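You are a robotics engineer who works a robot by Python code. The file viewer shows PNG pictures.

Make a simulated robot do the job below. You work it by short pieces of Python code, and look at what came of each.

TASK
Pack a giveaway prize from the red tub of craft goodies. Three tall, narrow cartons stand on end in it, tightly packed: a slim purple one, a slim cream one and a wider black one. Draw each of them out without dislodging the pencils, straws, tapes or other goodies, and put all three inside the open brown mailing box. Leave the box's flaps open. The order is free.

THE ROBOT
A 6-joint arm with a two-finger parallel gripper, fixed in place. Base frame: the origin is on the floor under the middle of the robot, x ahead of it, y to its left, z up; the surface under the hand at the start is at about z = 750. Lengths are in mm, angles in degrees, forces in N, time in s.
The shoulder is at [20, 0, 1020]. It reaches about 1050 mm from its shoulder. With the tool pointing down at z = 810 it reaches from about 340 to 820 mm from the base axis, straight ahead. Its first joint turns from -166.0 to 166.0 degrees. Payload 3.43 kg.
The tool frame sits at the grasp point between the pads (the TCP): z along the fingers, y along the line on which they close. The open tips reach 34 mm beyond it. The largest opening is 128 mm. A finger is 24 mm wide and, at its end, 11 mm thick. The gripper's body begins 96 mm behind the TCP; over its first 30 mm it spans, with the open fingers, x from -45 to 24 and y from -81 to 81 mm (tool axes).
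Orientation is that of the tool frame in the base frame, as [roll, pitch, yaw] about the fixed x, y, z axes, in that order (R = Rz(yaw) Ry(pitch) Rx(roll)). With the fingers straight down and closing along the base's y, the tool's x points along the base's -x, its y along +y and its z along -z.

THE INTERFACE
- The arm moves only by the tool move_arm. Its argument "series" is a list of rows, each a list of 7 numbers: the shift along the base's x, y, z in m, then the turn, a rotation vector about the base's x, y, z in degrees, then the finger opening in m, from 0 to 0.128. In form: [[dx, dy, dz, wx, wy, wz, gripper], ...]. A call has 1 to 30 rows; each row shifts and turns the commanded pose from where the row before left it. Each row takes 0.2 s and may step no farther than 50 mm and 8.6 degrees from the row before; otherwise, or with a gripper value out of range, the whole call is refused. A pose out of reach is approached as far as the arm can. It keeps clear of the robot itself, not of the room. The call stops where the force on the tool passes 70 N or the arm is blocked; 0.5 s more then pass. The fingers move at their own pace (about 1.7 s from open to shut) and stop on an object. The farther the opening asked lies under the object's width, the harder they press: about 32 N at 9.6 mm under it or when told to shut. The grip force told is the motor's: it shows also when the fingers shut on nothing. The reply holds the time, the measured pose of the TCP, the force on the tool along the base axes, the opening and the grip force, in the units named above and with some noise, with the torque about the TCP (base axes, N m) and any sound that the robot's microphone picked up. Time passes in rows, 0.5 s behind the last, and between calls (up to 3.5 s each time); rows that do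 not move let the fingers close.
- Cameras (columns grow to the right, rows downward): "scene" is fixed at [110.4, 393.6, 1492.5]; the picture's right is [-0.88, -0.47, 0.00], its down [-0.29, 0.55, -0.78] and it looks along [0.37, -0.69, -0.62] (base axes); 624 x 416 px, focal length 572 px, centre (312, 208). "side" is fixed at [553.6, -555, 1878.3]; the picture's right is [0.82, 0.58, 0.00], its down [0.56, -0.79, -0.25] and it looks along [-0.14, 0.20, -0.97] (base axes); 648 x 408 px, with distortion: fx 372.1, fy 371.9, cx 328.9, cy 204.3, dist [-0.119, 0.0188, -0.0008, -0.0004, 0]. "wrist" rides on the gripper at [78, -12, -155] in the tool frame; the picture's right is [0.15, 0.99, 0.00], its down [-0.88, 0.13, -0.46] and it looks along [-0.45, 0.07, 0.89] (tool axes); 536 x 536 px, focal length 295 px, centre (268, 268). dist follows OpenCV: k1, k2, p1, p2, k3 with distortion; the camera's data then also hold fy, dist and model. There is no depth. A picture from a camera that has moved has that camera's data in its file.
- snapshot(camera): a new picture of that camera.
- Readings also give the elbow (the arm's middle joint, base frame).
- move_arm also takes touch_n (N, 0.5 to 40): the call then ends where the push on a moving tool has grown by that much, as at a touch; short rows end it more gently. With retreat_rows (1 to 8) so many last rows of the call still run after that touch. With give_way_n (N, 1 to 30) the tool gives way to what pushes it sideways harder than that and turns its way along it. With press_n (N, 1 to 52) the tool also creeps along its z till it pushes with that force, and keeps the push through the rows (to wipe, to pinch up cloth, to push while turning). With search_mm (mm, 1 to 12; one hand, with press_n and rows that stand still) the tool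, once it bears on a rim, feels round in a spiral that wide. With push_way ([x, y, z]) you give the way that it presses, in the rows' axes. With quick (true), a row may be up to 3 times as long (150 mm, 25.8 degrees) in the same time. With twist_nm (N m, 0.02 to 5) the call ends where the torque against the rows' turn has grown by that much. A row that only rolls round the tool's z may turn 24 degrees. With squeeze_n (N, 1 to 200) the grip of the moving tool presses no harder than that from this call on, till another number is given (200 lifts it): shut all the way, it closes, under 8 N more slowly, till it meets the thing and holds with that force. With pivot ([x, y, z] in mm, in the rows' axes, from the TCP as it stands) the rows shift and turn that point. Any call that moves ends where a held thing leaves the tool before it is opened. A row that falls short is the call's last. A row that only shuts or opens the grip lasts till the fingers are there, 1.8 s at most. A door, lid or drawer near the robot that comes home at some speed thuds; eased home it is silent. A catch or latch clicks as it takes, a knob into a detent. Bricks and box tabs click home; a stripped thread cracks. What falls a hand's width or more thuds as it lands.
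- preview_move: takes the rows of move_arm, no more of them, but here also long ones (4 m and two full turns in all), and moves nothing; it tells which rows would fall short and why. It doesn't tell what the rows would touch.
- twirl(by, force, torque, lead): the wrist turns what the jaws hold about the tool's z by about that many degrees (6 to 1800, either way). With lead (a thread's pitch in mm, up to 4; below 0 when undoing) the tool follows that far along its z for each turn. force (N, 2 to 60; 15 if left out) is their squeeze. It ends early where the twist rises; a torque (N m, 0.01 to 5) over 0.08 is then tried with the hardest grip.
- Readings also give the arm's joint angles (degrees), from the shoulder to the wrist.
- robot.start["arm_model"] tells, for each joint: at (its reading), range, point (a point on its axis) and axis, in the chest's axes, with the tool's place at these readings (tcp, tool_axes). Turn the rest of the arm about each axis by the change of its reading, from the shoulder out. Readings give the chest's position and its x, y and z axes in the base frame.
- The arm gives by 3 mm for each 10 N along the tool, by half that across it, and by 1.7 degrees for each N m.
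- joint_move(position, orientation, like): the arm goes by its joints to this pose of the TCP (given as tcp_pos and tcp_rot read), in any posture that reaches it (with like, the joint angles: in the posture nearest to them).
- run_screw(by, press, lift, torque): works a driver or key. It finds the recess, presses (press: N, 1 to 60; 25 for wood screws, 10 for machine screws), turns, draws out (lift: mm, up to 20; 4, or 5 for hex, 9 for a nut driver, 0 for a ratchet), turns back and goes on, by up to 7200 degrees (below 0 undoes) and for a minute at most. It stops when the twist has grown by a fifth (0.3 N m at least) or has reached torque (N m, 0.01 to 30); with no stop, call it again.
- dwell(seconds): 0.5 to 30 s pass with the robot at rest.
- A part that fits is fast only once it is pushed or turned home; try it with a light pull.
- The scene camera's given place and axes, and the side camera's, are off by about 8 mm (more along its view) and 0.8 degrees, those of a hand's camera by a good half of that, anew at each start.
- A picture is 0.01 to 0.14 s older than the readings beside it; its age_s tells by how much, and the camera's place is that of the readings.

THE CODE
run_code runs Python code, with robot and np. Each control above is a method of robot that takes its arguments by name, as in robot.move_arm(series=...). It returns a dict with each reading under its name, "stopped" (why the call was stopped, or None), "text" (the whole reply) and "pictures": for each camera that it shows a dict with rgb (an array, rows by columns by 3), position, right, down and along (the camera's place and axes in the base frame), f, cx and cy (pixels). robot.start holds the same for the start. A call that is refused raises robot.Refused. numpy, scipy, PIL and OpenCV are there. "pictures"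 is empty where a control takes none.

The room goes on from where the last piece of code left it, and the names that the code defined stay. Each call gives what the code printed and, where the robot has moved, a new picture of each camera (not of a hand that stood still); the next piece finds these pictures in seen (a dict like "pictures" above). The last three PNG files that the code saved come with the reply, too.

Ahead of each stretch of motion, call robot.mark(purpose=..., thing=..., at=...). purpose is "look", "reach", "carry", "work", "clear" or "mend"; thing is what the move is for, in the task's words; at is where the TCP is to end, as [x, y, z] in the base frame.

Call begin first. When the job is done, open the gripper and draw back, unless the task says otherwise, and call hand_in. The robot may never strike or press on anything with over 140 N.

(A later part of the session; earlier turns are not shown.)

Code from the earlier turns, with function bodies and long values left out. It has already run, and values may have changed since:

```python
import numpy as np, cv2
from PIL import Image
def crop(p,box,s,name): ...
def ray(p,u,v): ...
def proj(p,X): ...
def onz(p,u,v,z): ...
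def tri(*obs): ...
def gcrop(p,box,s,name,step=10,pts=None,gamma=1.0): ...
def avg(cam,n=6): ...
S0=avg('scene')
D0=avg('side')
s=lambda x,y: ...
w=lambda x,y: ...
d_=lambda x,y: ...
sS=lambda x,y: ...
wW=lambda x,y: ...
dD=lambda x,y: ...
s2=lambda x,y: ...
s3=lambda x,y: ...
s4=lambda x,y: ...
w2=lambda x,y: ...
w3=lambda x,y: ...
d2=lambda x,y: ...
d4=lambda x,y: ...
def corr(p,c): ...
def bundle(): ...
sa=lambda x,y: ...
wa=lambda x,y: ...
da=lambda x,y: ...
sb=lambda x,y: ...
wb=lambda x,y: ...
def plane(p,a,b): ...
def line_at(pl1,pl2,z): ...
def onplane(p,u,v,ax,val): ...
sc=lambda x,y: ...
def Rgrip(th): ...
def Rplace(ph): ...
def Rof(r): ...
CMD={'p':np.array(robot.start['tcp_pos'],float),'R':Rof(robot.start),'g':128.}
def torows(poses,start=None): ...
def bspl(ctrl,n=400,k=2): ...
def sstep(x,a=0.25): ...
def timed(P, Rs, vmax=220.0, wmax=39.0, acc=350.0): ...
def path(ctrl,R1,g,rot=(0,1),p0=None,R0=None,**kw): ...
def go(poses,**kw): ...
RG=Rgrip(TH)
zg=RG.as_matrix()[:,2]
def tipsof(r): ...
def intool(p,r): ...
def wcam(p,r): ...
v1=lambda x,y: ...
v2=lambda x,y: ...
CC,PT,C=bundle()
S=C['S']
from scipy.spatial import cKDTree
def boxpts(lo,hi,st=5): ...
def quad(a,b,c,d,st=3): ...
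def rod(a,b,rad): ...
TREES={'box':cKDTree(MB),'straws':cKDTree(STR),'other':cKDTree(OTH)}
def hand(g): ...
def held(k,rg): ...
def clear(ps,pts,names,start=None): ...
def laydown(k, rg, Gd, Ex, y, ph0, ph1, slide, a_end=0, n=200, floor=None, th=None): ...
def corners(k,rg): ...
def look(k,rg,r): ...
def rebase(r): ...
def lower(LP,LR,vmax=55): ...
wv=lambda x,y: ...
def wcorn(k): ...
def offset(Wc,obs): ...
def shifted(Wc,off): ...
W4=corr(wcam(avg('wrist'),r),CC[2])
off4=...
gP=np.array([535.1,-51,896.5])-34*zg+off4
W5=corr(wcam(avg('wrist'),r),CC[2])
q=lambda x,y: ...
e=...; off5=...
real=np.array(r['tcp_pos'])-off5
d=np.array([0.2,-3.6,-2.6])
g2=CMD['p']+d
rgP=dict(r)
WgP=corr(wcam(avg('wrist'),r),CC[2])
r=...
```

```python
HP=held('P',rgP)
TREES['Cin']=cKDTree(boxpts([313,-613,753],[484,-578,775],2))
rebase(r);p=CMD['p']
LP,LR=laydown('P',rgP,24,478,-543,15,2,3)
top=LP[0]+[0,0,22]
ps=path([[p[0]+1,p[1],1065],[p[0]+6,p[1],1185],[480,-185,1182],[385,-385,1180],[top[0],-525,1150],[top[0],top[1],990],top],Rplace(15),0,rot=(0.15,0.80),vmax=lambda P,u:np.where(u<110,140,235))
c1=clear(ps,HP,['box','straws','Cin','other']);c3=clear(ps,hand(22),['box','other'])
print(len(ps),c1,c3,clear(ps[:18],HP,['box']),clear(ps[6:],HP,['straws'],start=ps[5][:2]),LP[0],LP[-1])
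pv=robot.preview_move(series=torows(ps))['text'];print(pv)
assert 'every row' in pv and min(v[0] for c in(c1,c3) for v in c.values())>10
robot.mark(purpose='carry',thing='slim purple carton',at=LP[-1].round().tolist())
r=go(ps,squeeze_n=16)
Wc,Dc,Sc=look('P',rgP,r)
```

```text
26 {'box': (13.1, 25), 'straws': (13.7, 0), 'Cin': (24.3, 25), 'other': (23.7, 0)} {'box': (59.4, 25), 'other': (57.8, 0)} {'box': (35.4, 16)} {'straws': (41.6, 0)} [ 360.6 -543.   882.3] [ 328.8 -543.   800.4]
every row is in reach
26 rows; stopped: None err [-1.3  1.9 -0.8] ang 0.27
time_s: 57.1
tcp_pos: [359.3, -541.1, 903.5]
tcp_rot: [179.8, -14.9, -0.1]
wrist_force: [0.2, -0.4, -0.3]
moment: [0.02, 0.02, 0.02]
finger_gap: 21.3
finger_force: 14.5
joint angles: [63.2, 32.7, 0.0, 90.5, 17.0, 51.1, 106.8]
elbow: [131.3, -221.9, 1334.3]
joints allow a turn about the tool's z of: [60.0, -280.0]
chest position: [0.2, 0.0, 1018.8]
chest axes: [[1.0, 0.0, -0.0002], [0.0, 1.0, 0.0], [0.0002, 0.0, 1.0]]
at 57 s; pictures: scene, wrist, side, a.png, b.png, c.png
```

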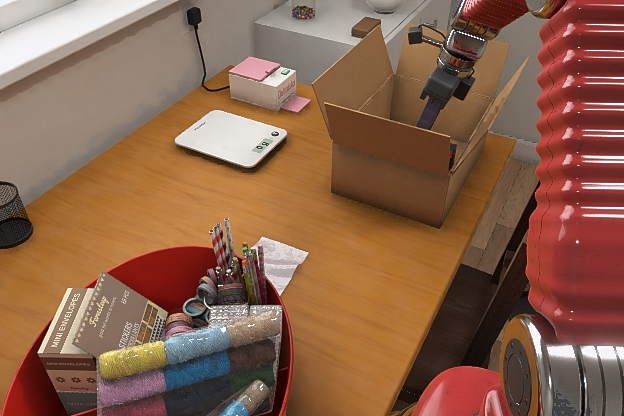

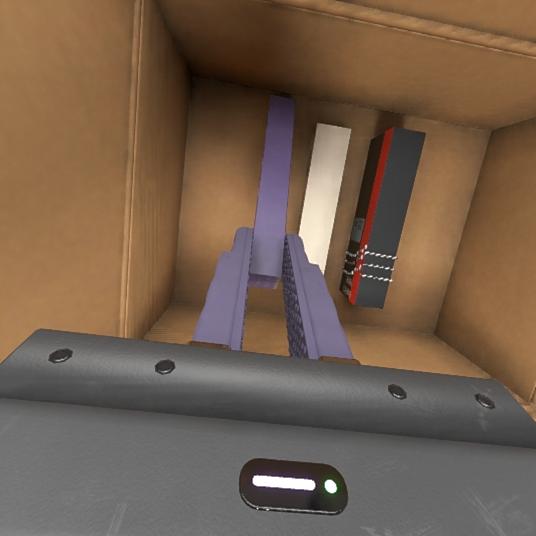

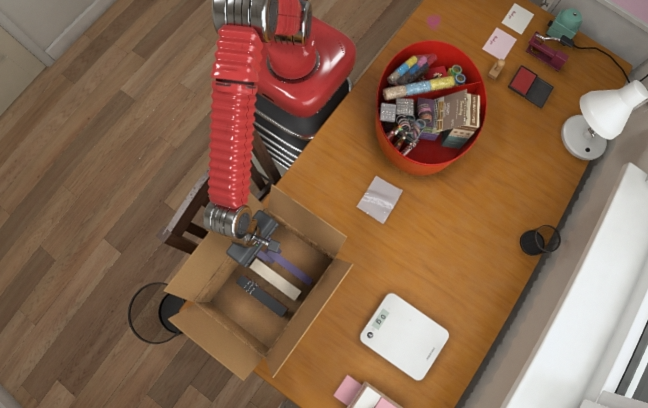

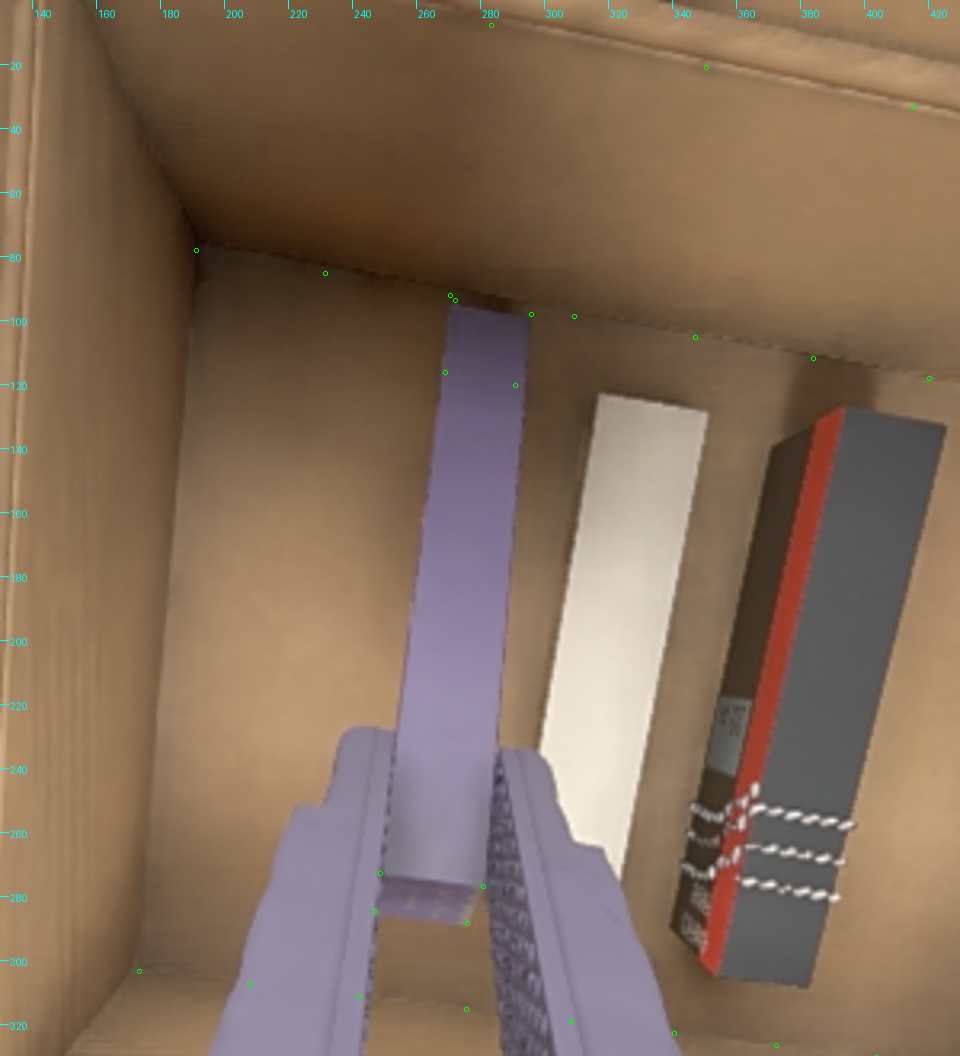

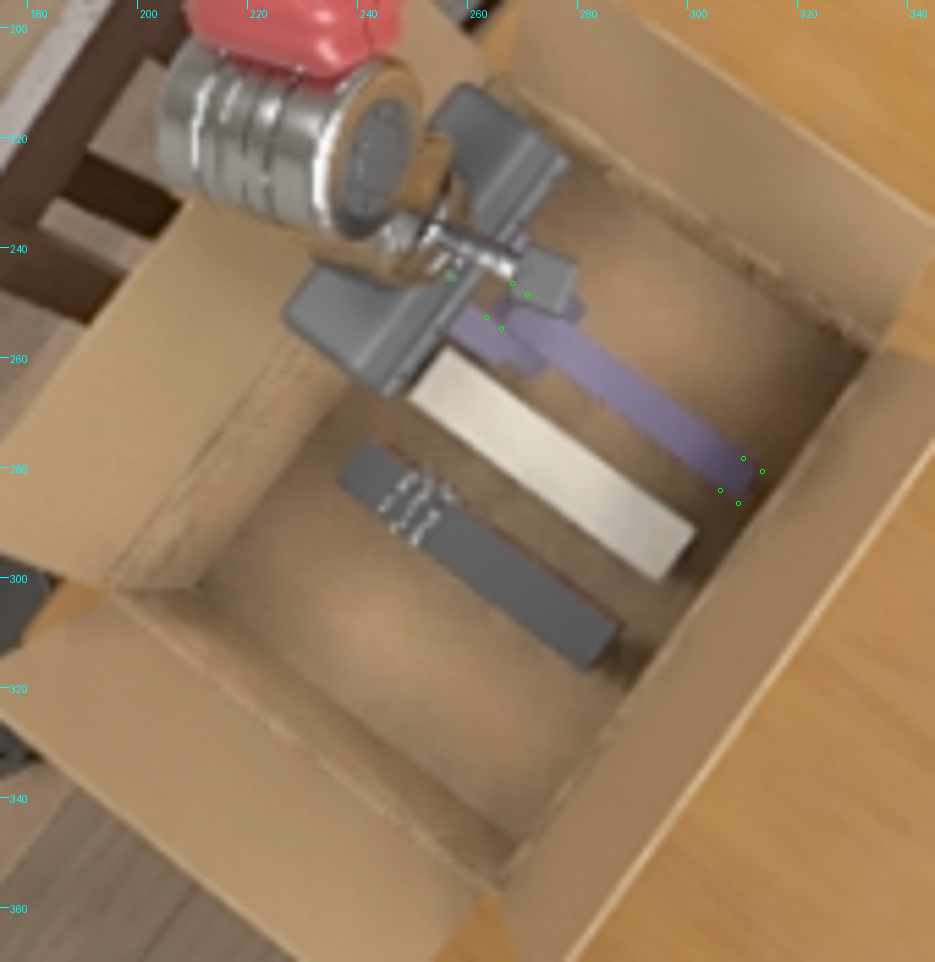

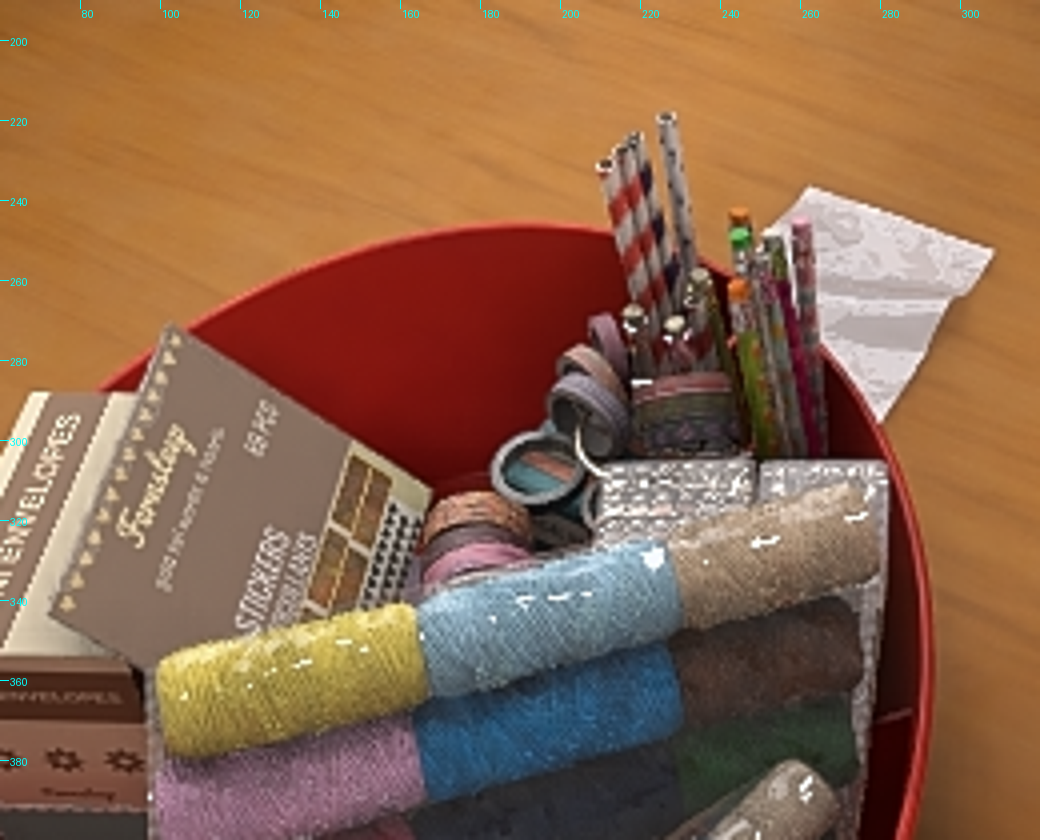

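```python
rebase(r)
LP,LR=laydown('P',rgP,24,478,-542.5,15,2,3,floor=754.5)
ps=lower(LP,LR,45)
c=clear(ps,hand(32),['box','Cin']);print(ps[-1][0],c)
assert min(v[0] for v in c.values())>5
robot.mark(purpose='carry',thing='slim purple carton',at=LP[-1].round().tolist())
r=go(ps,squeeze_n=8)
Wc,Dc,Sc=look('P',rgP,r)
gcrop(Sc,(300,10,540,240),4,'c.png',step=20)
```

```text
[ 328.8 -542.5  800.9] {'box': (17.5, 14), 'Cin': (8.5, 12)}
15 rows; stopped: None err [ 1.5 -3.2 -0.1] ang 0.38
time_s: 60.6
tcp_pos: [330.3, -545.7, 800.8]
tcp_rot: [179.8, -2.3, -0.1]
wrist_force: [0.2, -1.6, 2.9]
moment: [-0.09, -0.05, -0.09]
finger_gap: 21.9
finger_force: 8.9
joint angles: [61.2, 41.7, 0.0, 89.9, 2.7, 47.1, 117.1]
elbow: [161.4, -259.3, 1288.7]
joints allow a turn about the tool's z of: [50.0, -290.0]
chest position: [0.2, 0.1, 1018.8]
chest axes: [[1.0, 0.0, -0.0002], [0.0, 1.0, 0.0], [0.0002, 0.0, 1.0]]
at 61 s; pictures: scene, wrist, side, a.png, b.png, c.png
```

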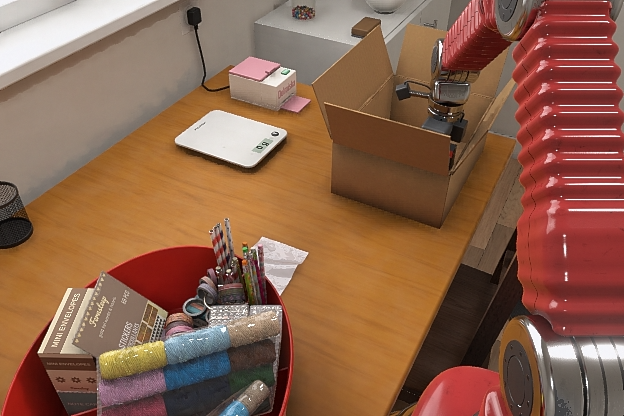

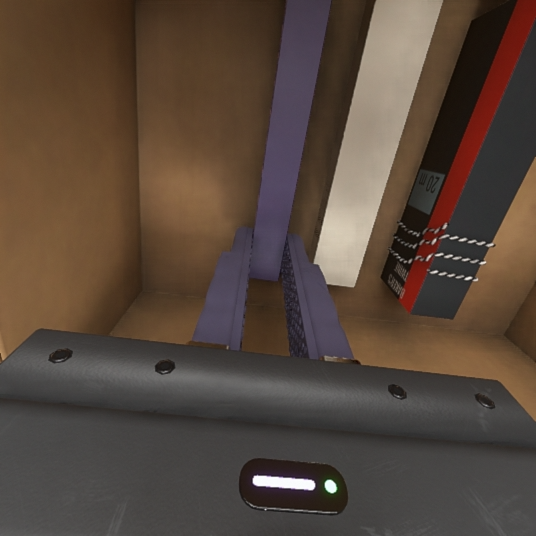

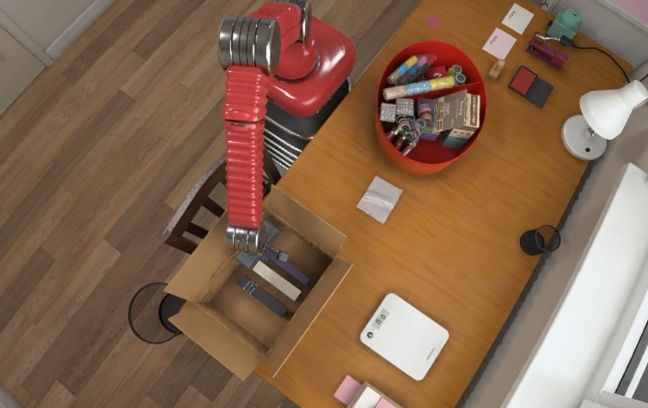

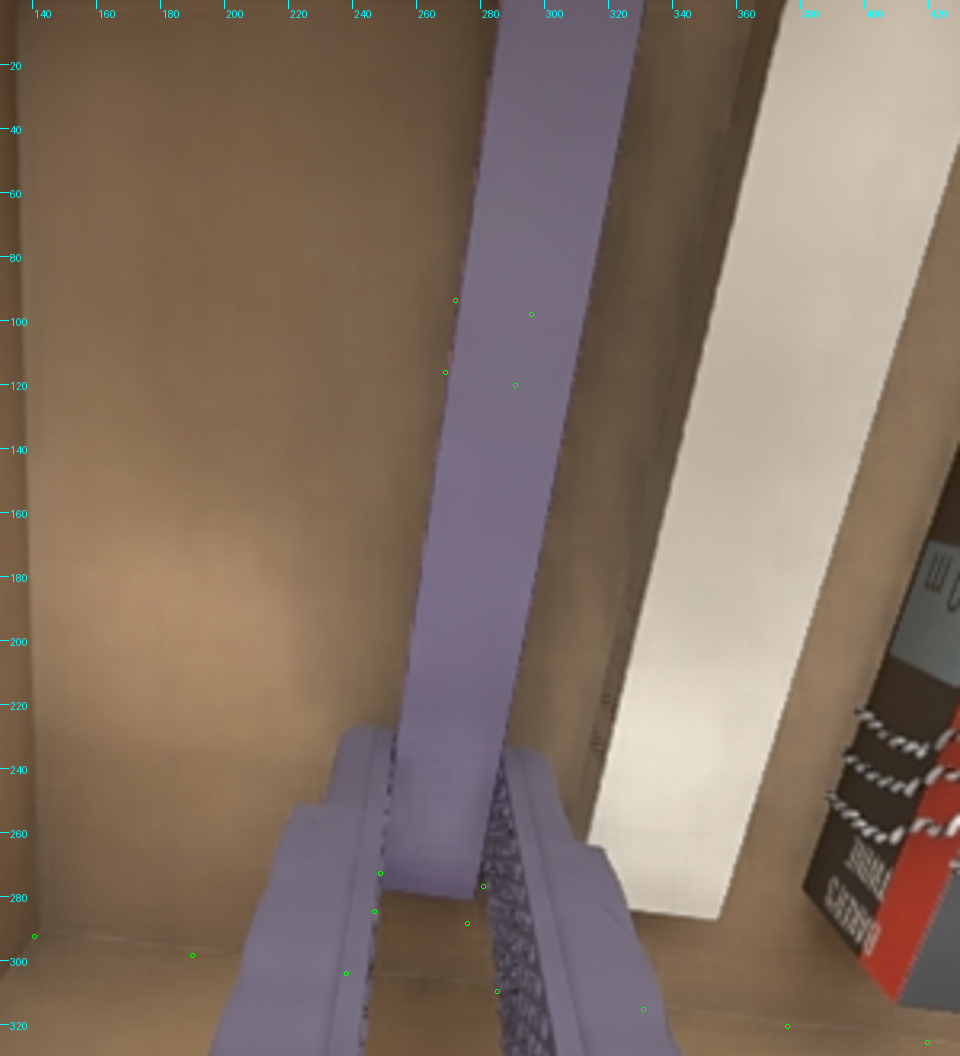

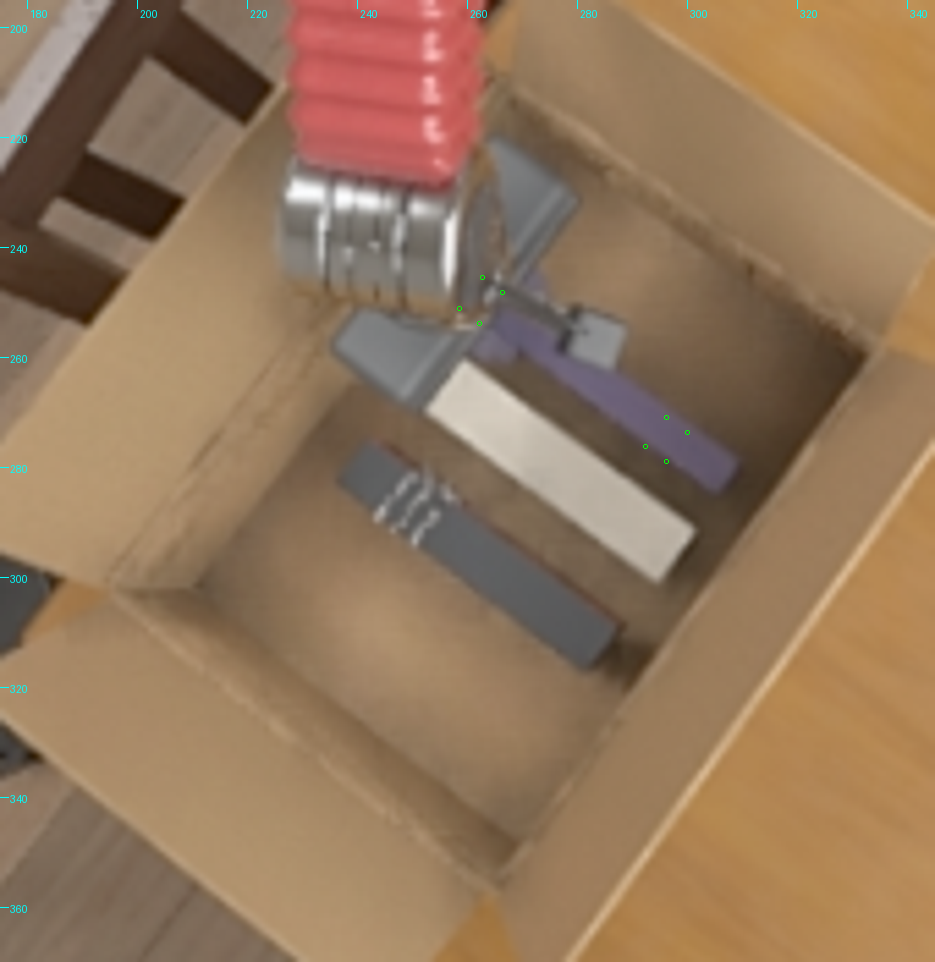

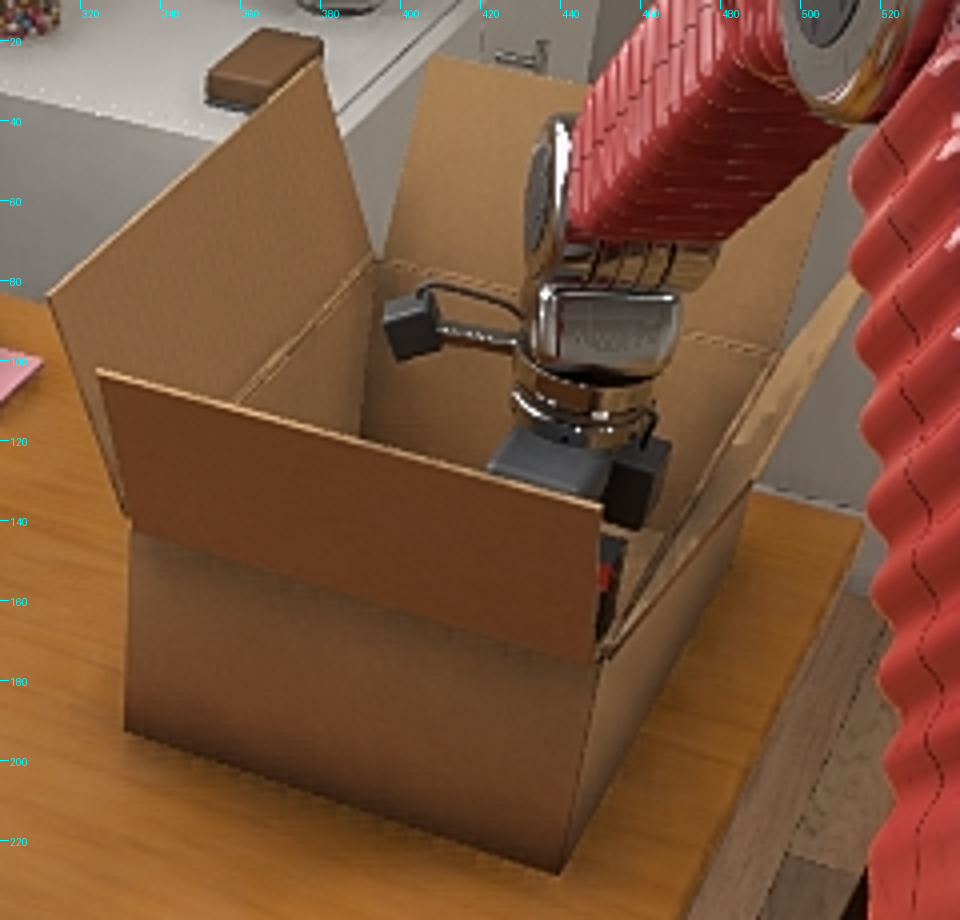

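```python
rebase(r);p=CMD['p'];end=np.array([350,-535,1085.])
robot.mark(purpose='clear',thing='slim purple carton',at=end.tolist())
r=go([(p,CMD['R'],31)])
assert r['finger_gap']>28
ps=path([[p[0],p[1],880],[p[0]+3,p[1],950],end],CMD['R'],31,vmax=220)
ps=[(q,R,31 if q[2]<850 else 100) for q,R,g in ps]
r=go(ps)
Se=avg('scene');De=avg('side')
def dif(a,b):
    a=a['rgb'].astype(float);b=b['rgb'].astype(float);k=np.median((a+1)/(b+1),axis=(0,1));return np.clip(np.abs(a-b*k)*4,0,255).astype(np.uint8)
Image.fromarray(np.hstack([S0['rgb'][200:,:320],Se['rgb'][200:,:320]])).resize((1280,432),Image.BICUBIC).save('a.png')
Image.fromarray(dif(S0,Se)).resize((1248,832),Image.BICUBIC).save('b.png')
Image.fromarray(dif(D0,De)).resize((1296,816),Image.BICUBIC).save('c.png')
```

```text
1 rows; stopped: None err [-1.3  0.  -1. ] ang 0.59
time_s: 61.6
tcp_pos: [329.0, -545.7, 799.8]
tcp_rot: [-179.7, -2.0, -0.2]
wrist_force: [-0.4, -0.9, -0.3]
mean force: [0.56, -0.78, 1.05]
moment: [0.02, 0.04, -0.02]
finger_gap: 30.9
finger_force: 0.1
joint angles: [61.2, 42.0, 0.0, 89.6, 2.7, 47.7, 117.2]
elbow: [164.5, -260.0, 1286.6]
joints allow a turn about the tool's z of: [50.0, -290.0]
chest position: [0.2, 0.0, 1018.8]
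chest axes: [[1.0, 0.0, -0.0002], [0.0, 1.0, 0.0], [0.0002, 0.0, 1.0]]
10 rows; stopped: None err [-1.9 -0.1  0.6] ang 0.17
time_s: 64.0
tcp_pos: [348.1, -535.1, 1085.6]
tcp_rot: [179.9, -2.2, -0.2]
wrist_force: [-0.3, -0.2, -0.1]
moment: [0.01, 0.01, -0.02]
finger_gap: 100.0
finger_force: 0.0
joint angles: [59.2, 27.2, 0.0, 71.1, 1.9, 80.5, 120.7]
elbow: [132.2, -186.5, 1357.2]
joints allow a turn about the tool's z of: [50.0, -290.0]
chest position: [0.2, 0.0, 1018.8]
chest axes: [[1.0, 0.0, -0.0002], [0.0, 1.0, 0.0], [0.0002, 0.0, 1.0]]
at 64 s; pictures: scene, wrist, side, a.png, b.png, c.png
```

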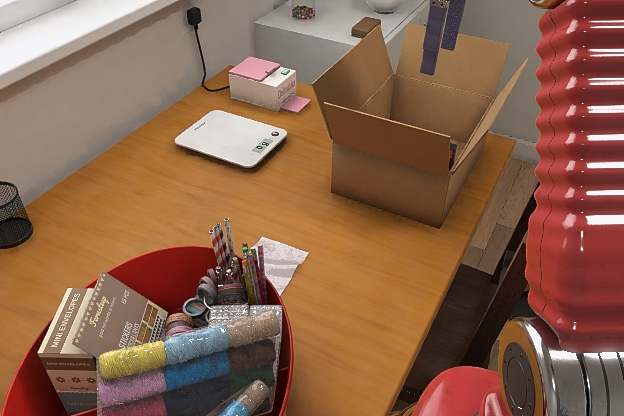

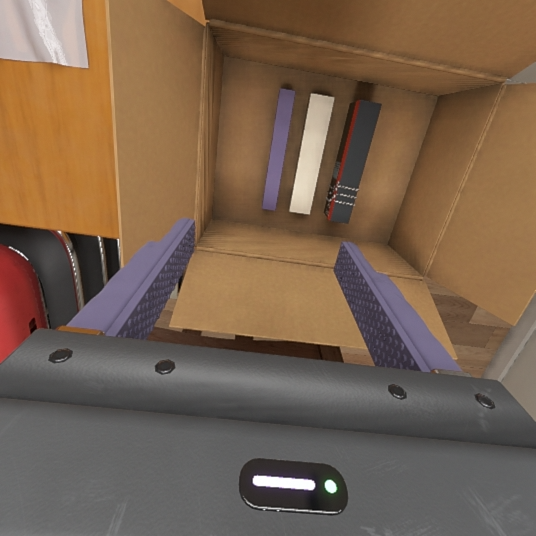

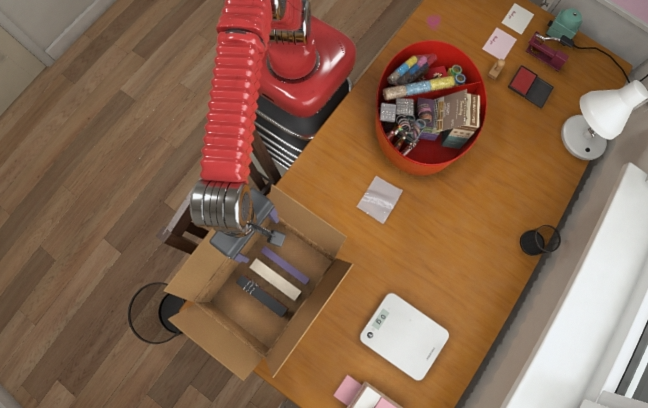

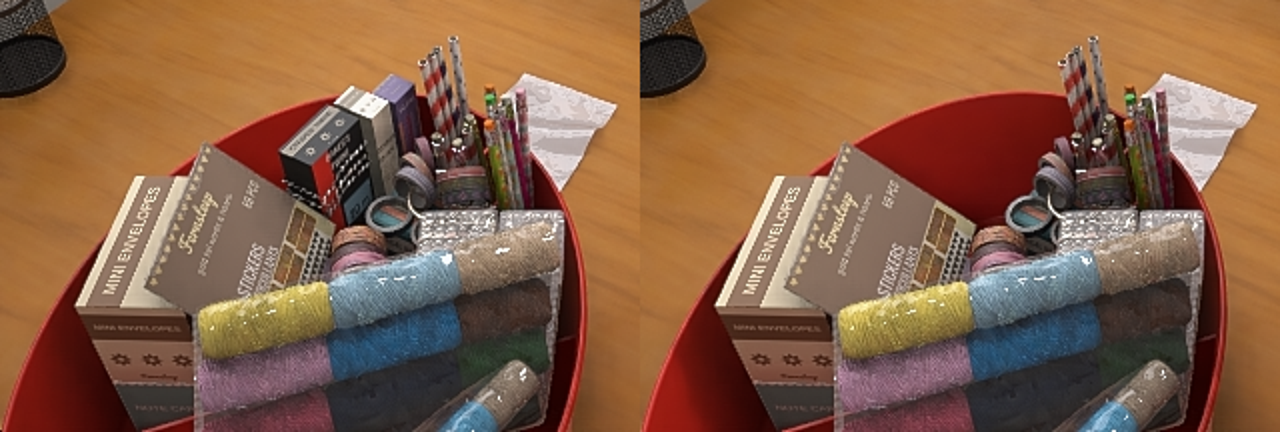

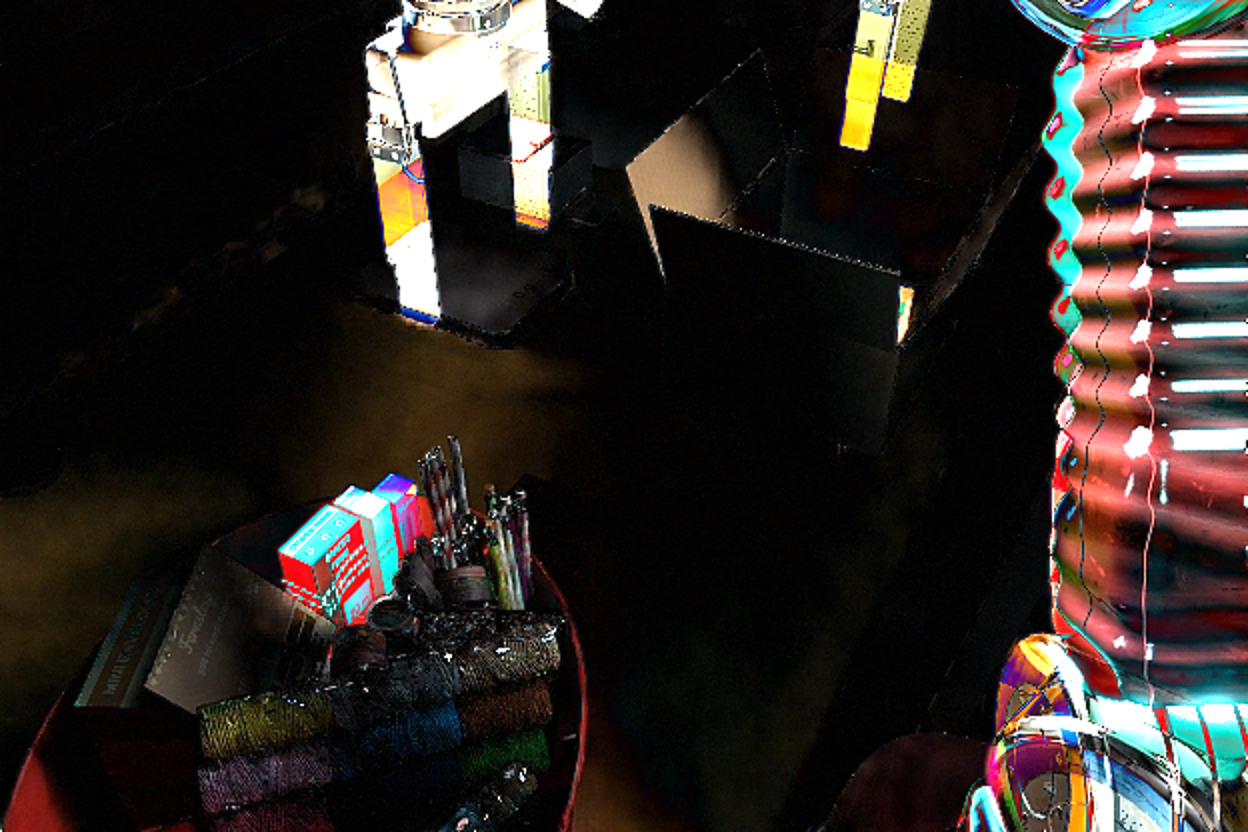

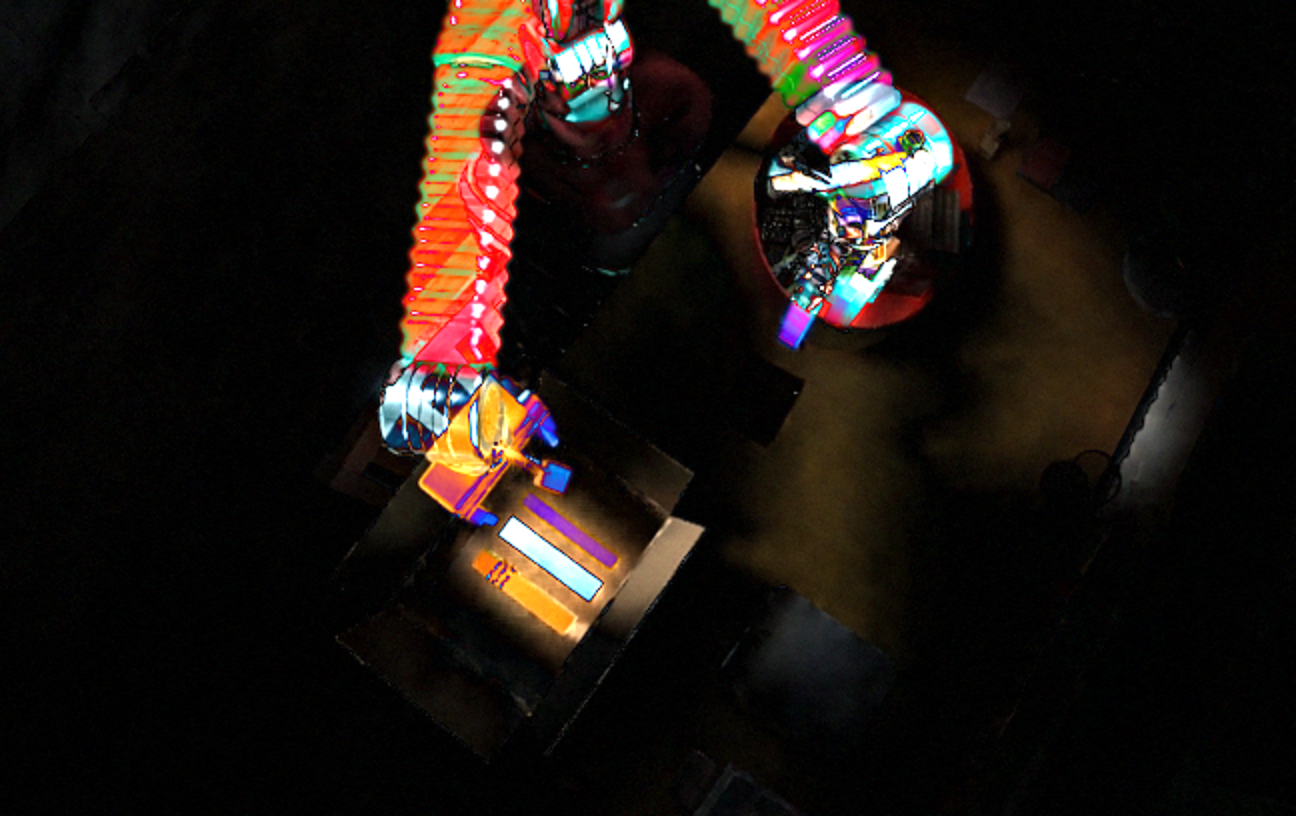

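Request:
hand_in()

```text
Handed in.
```

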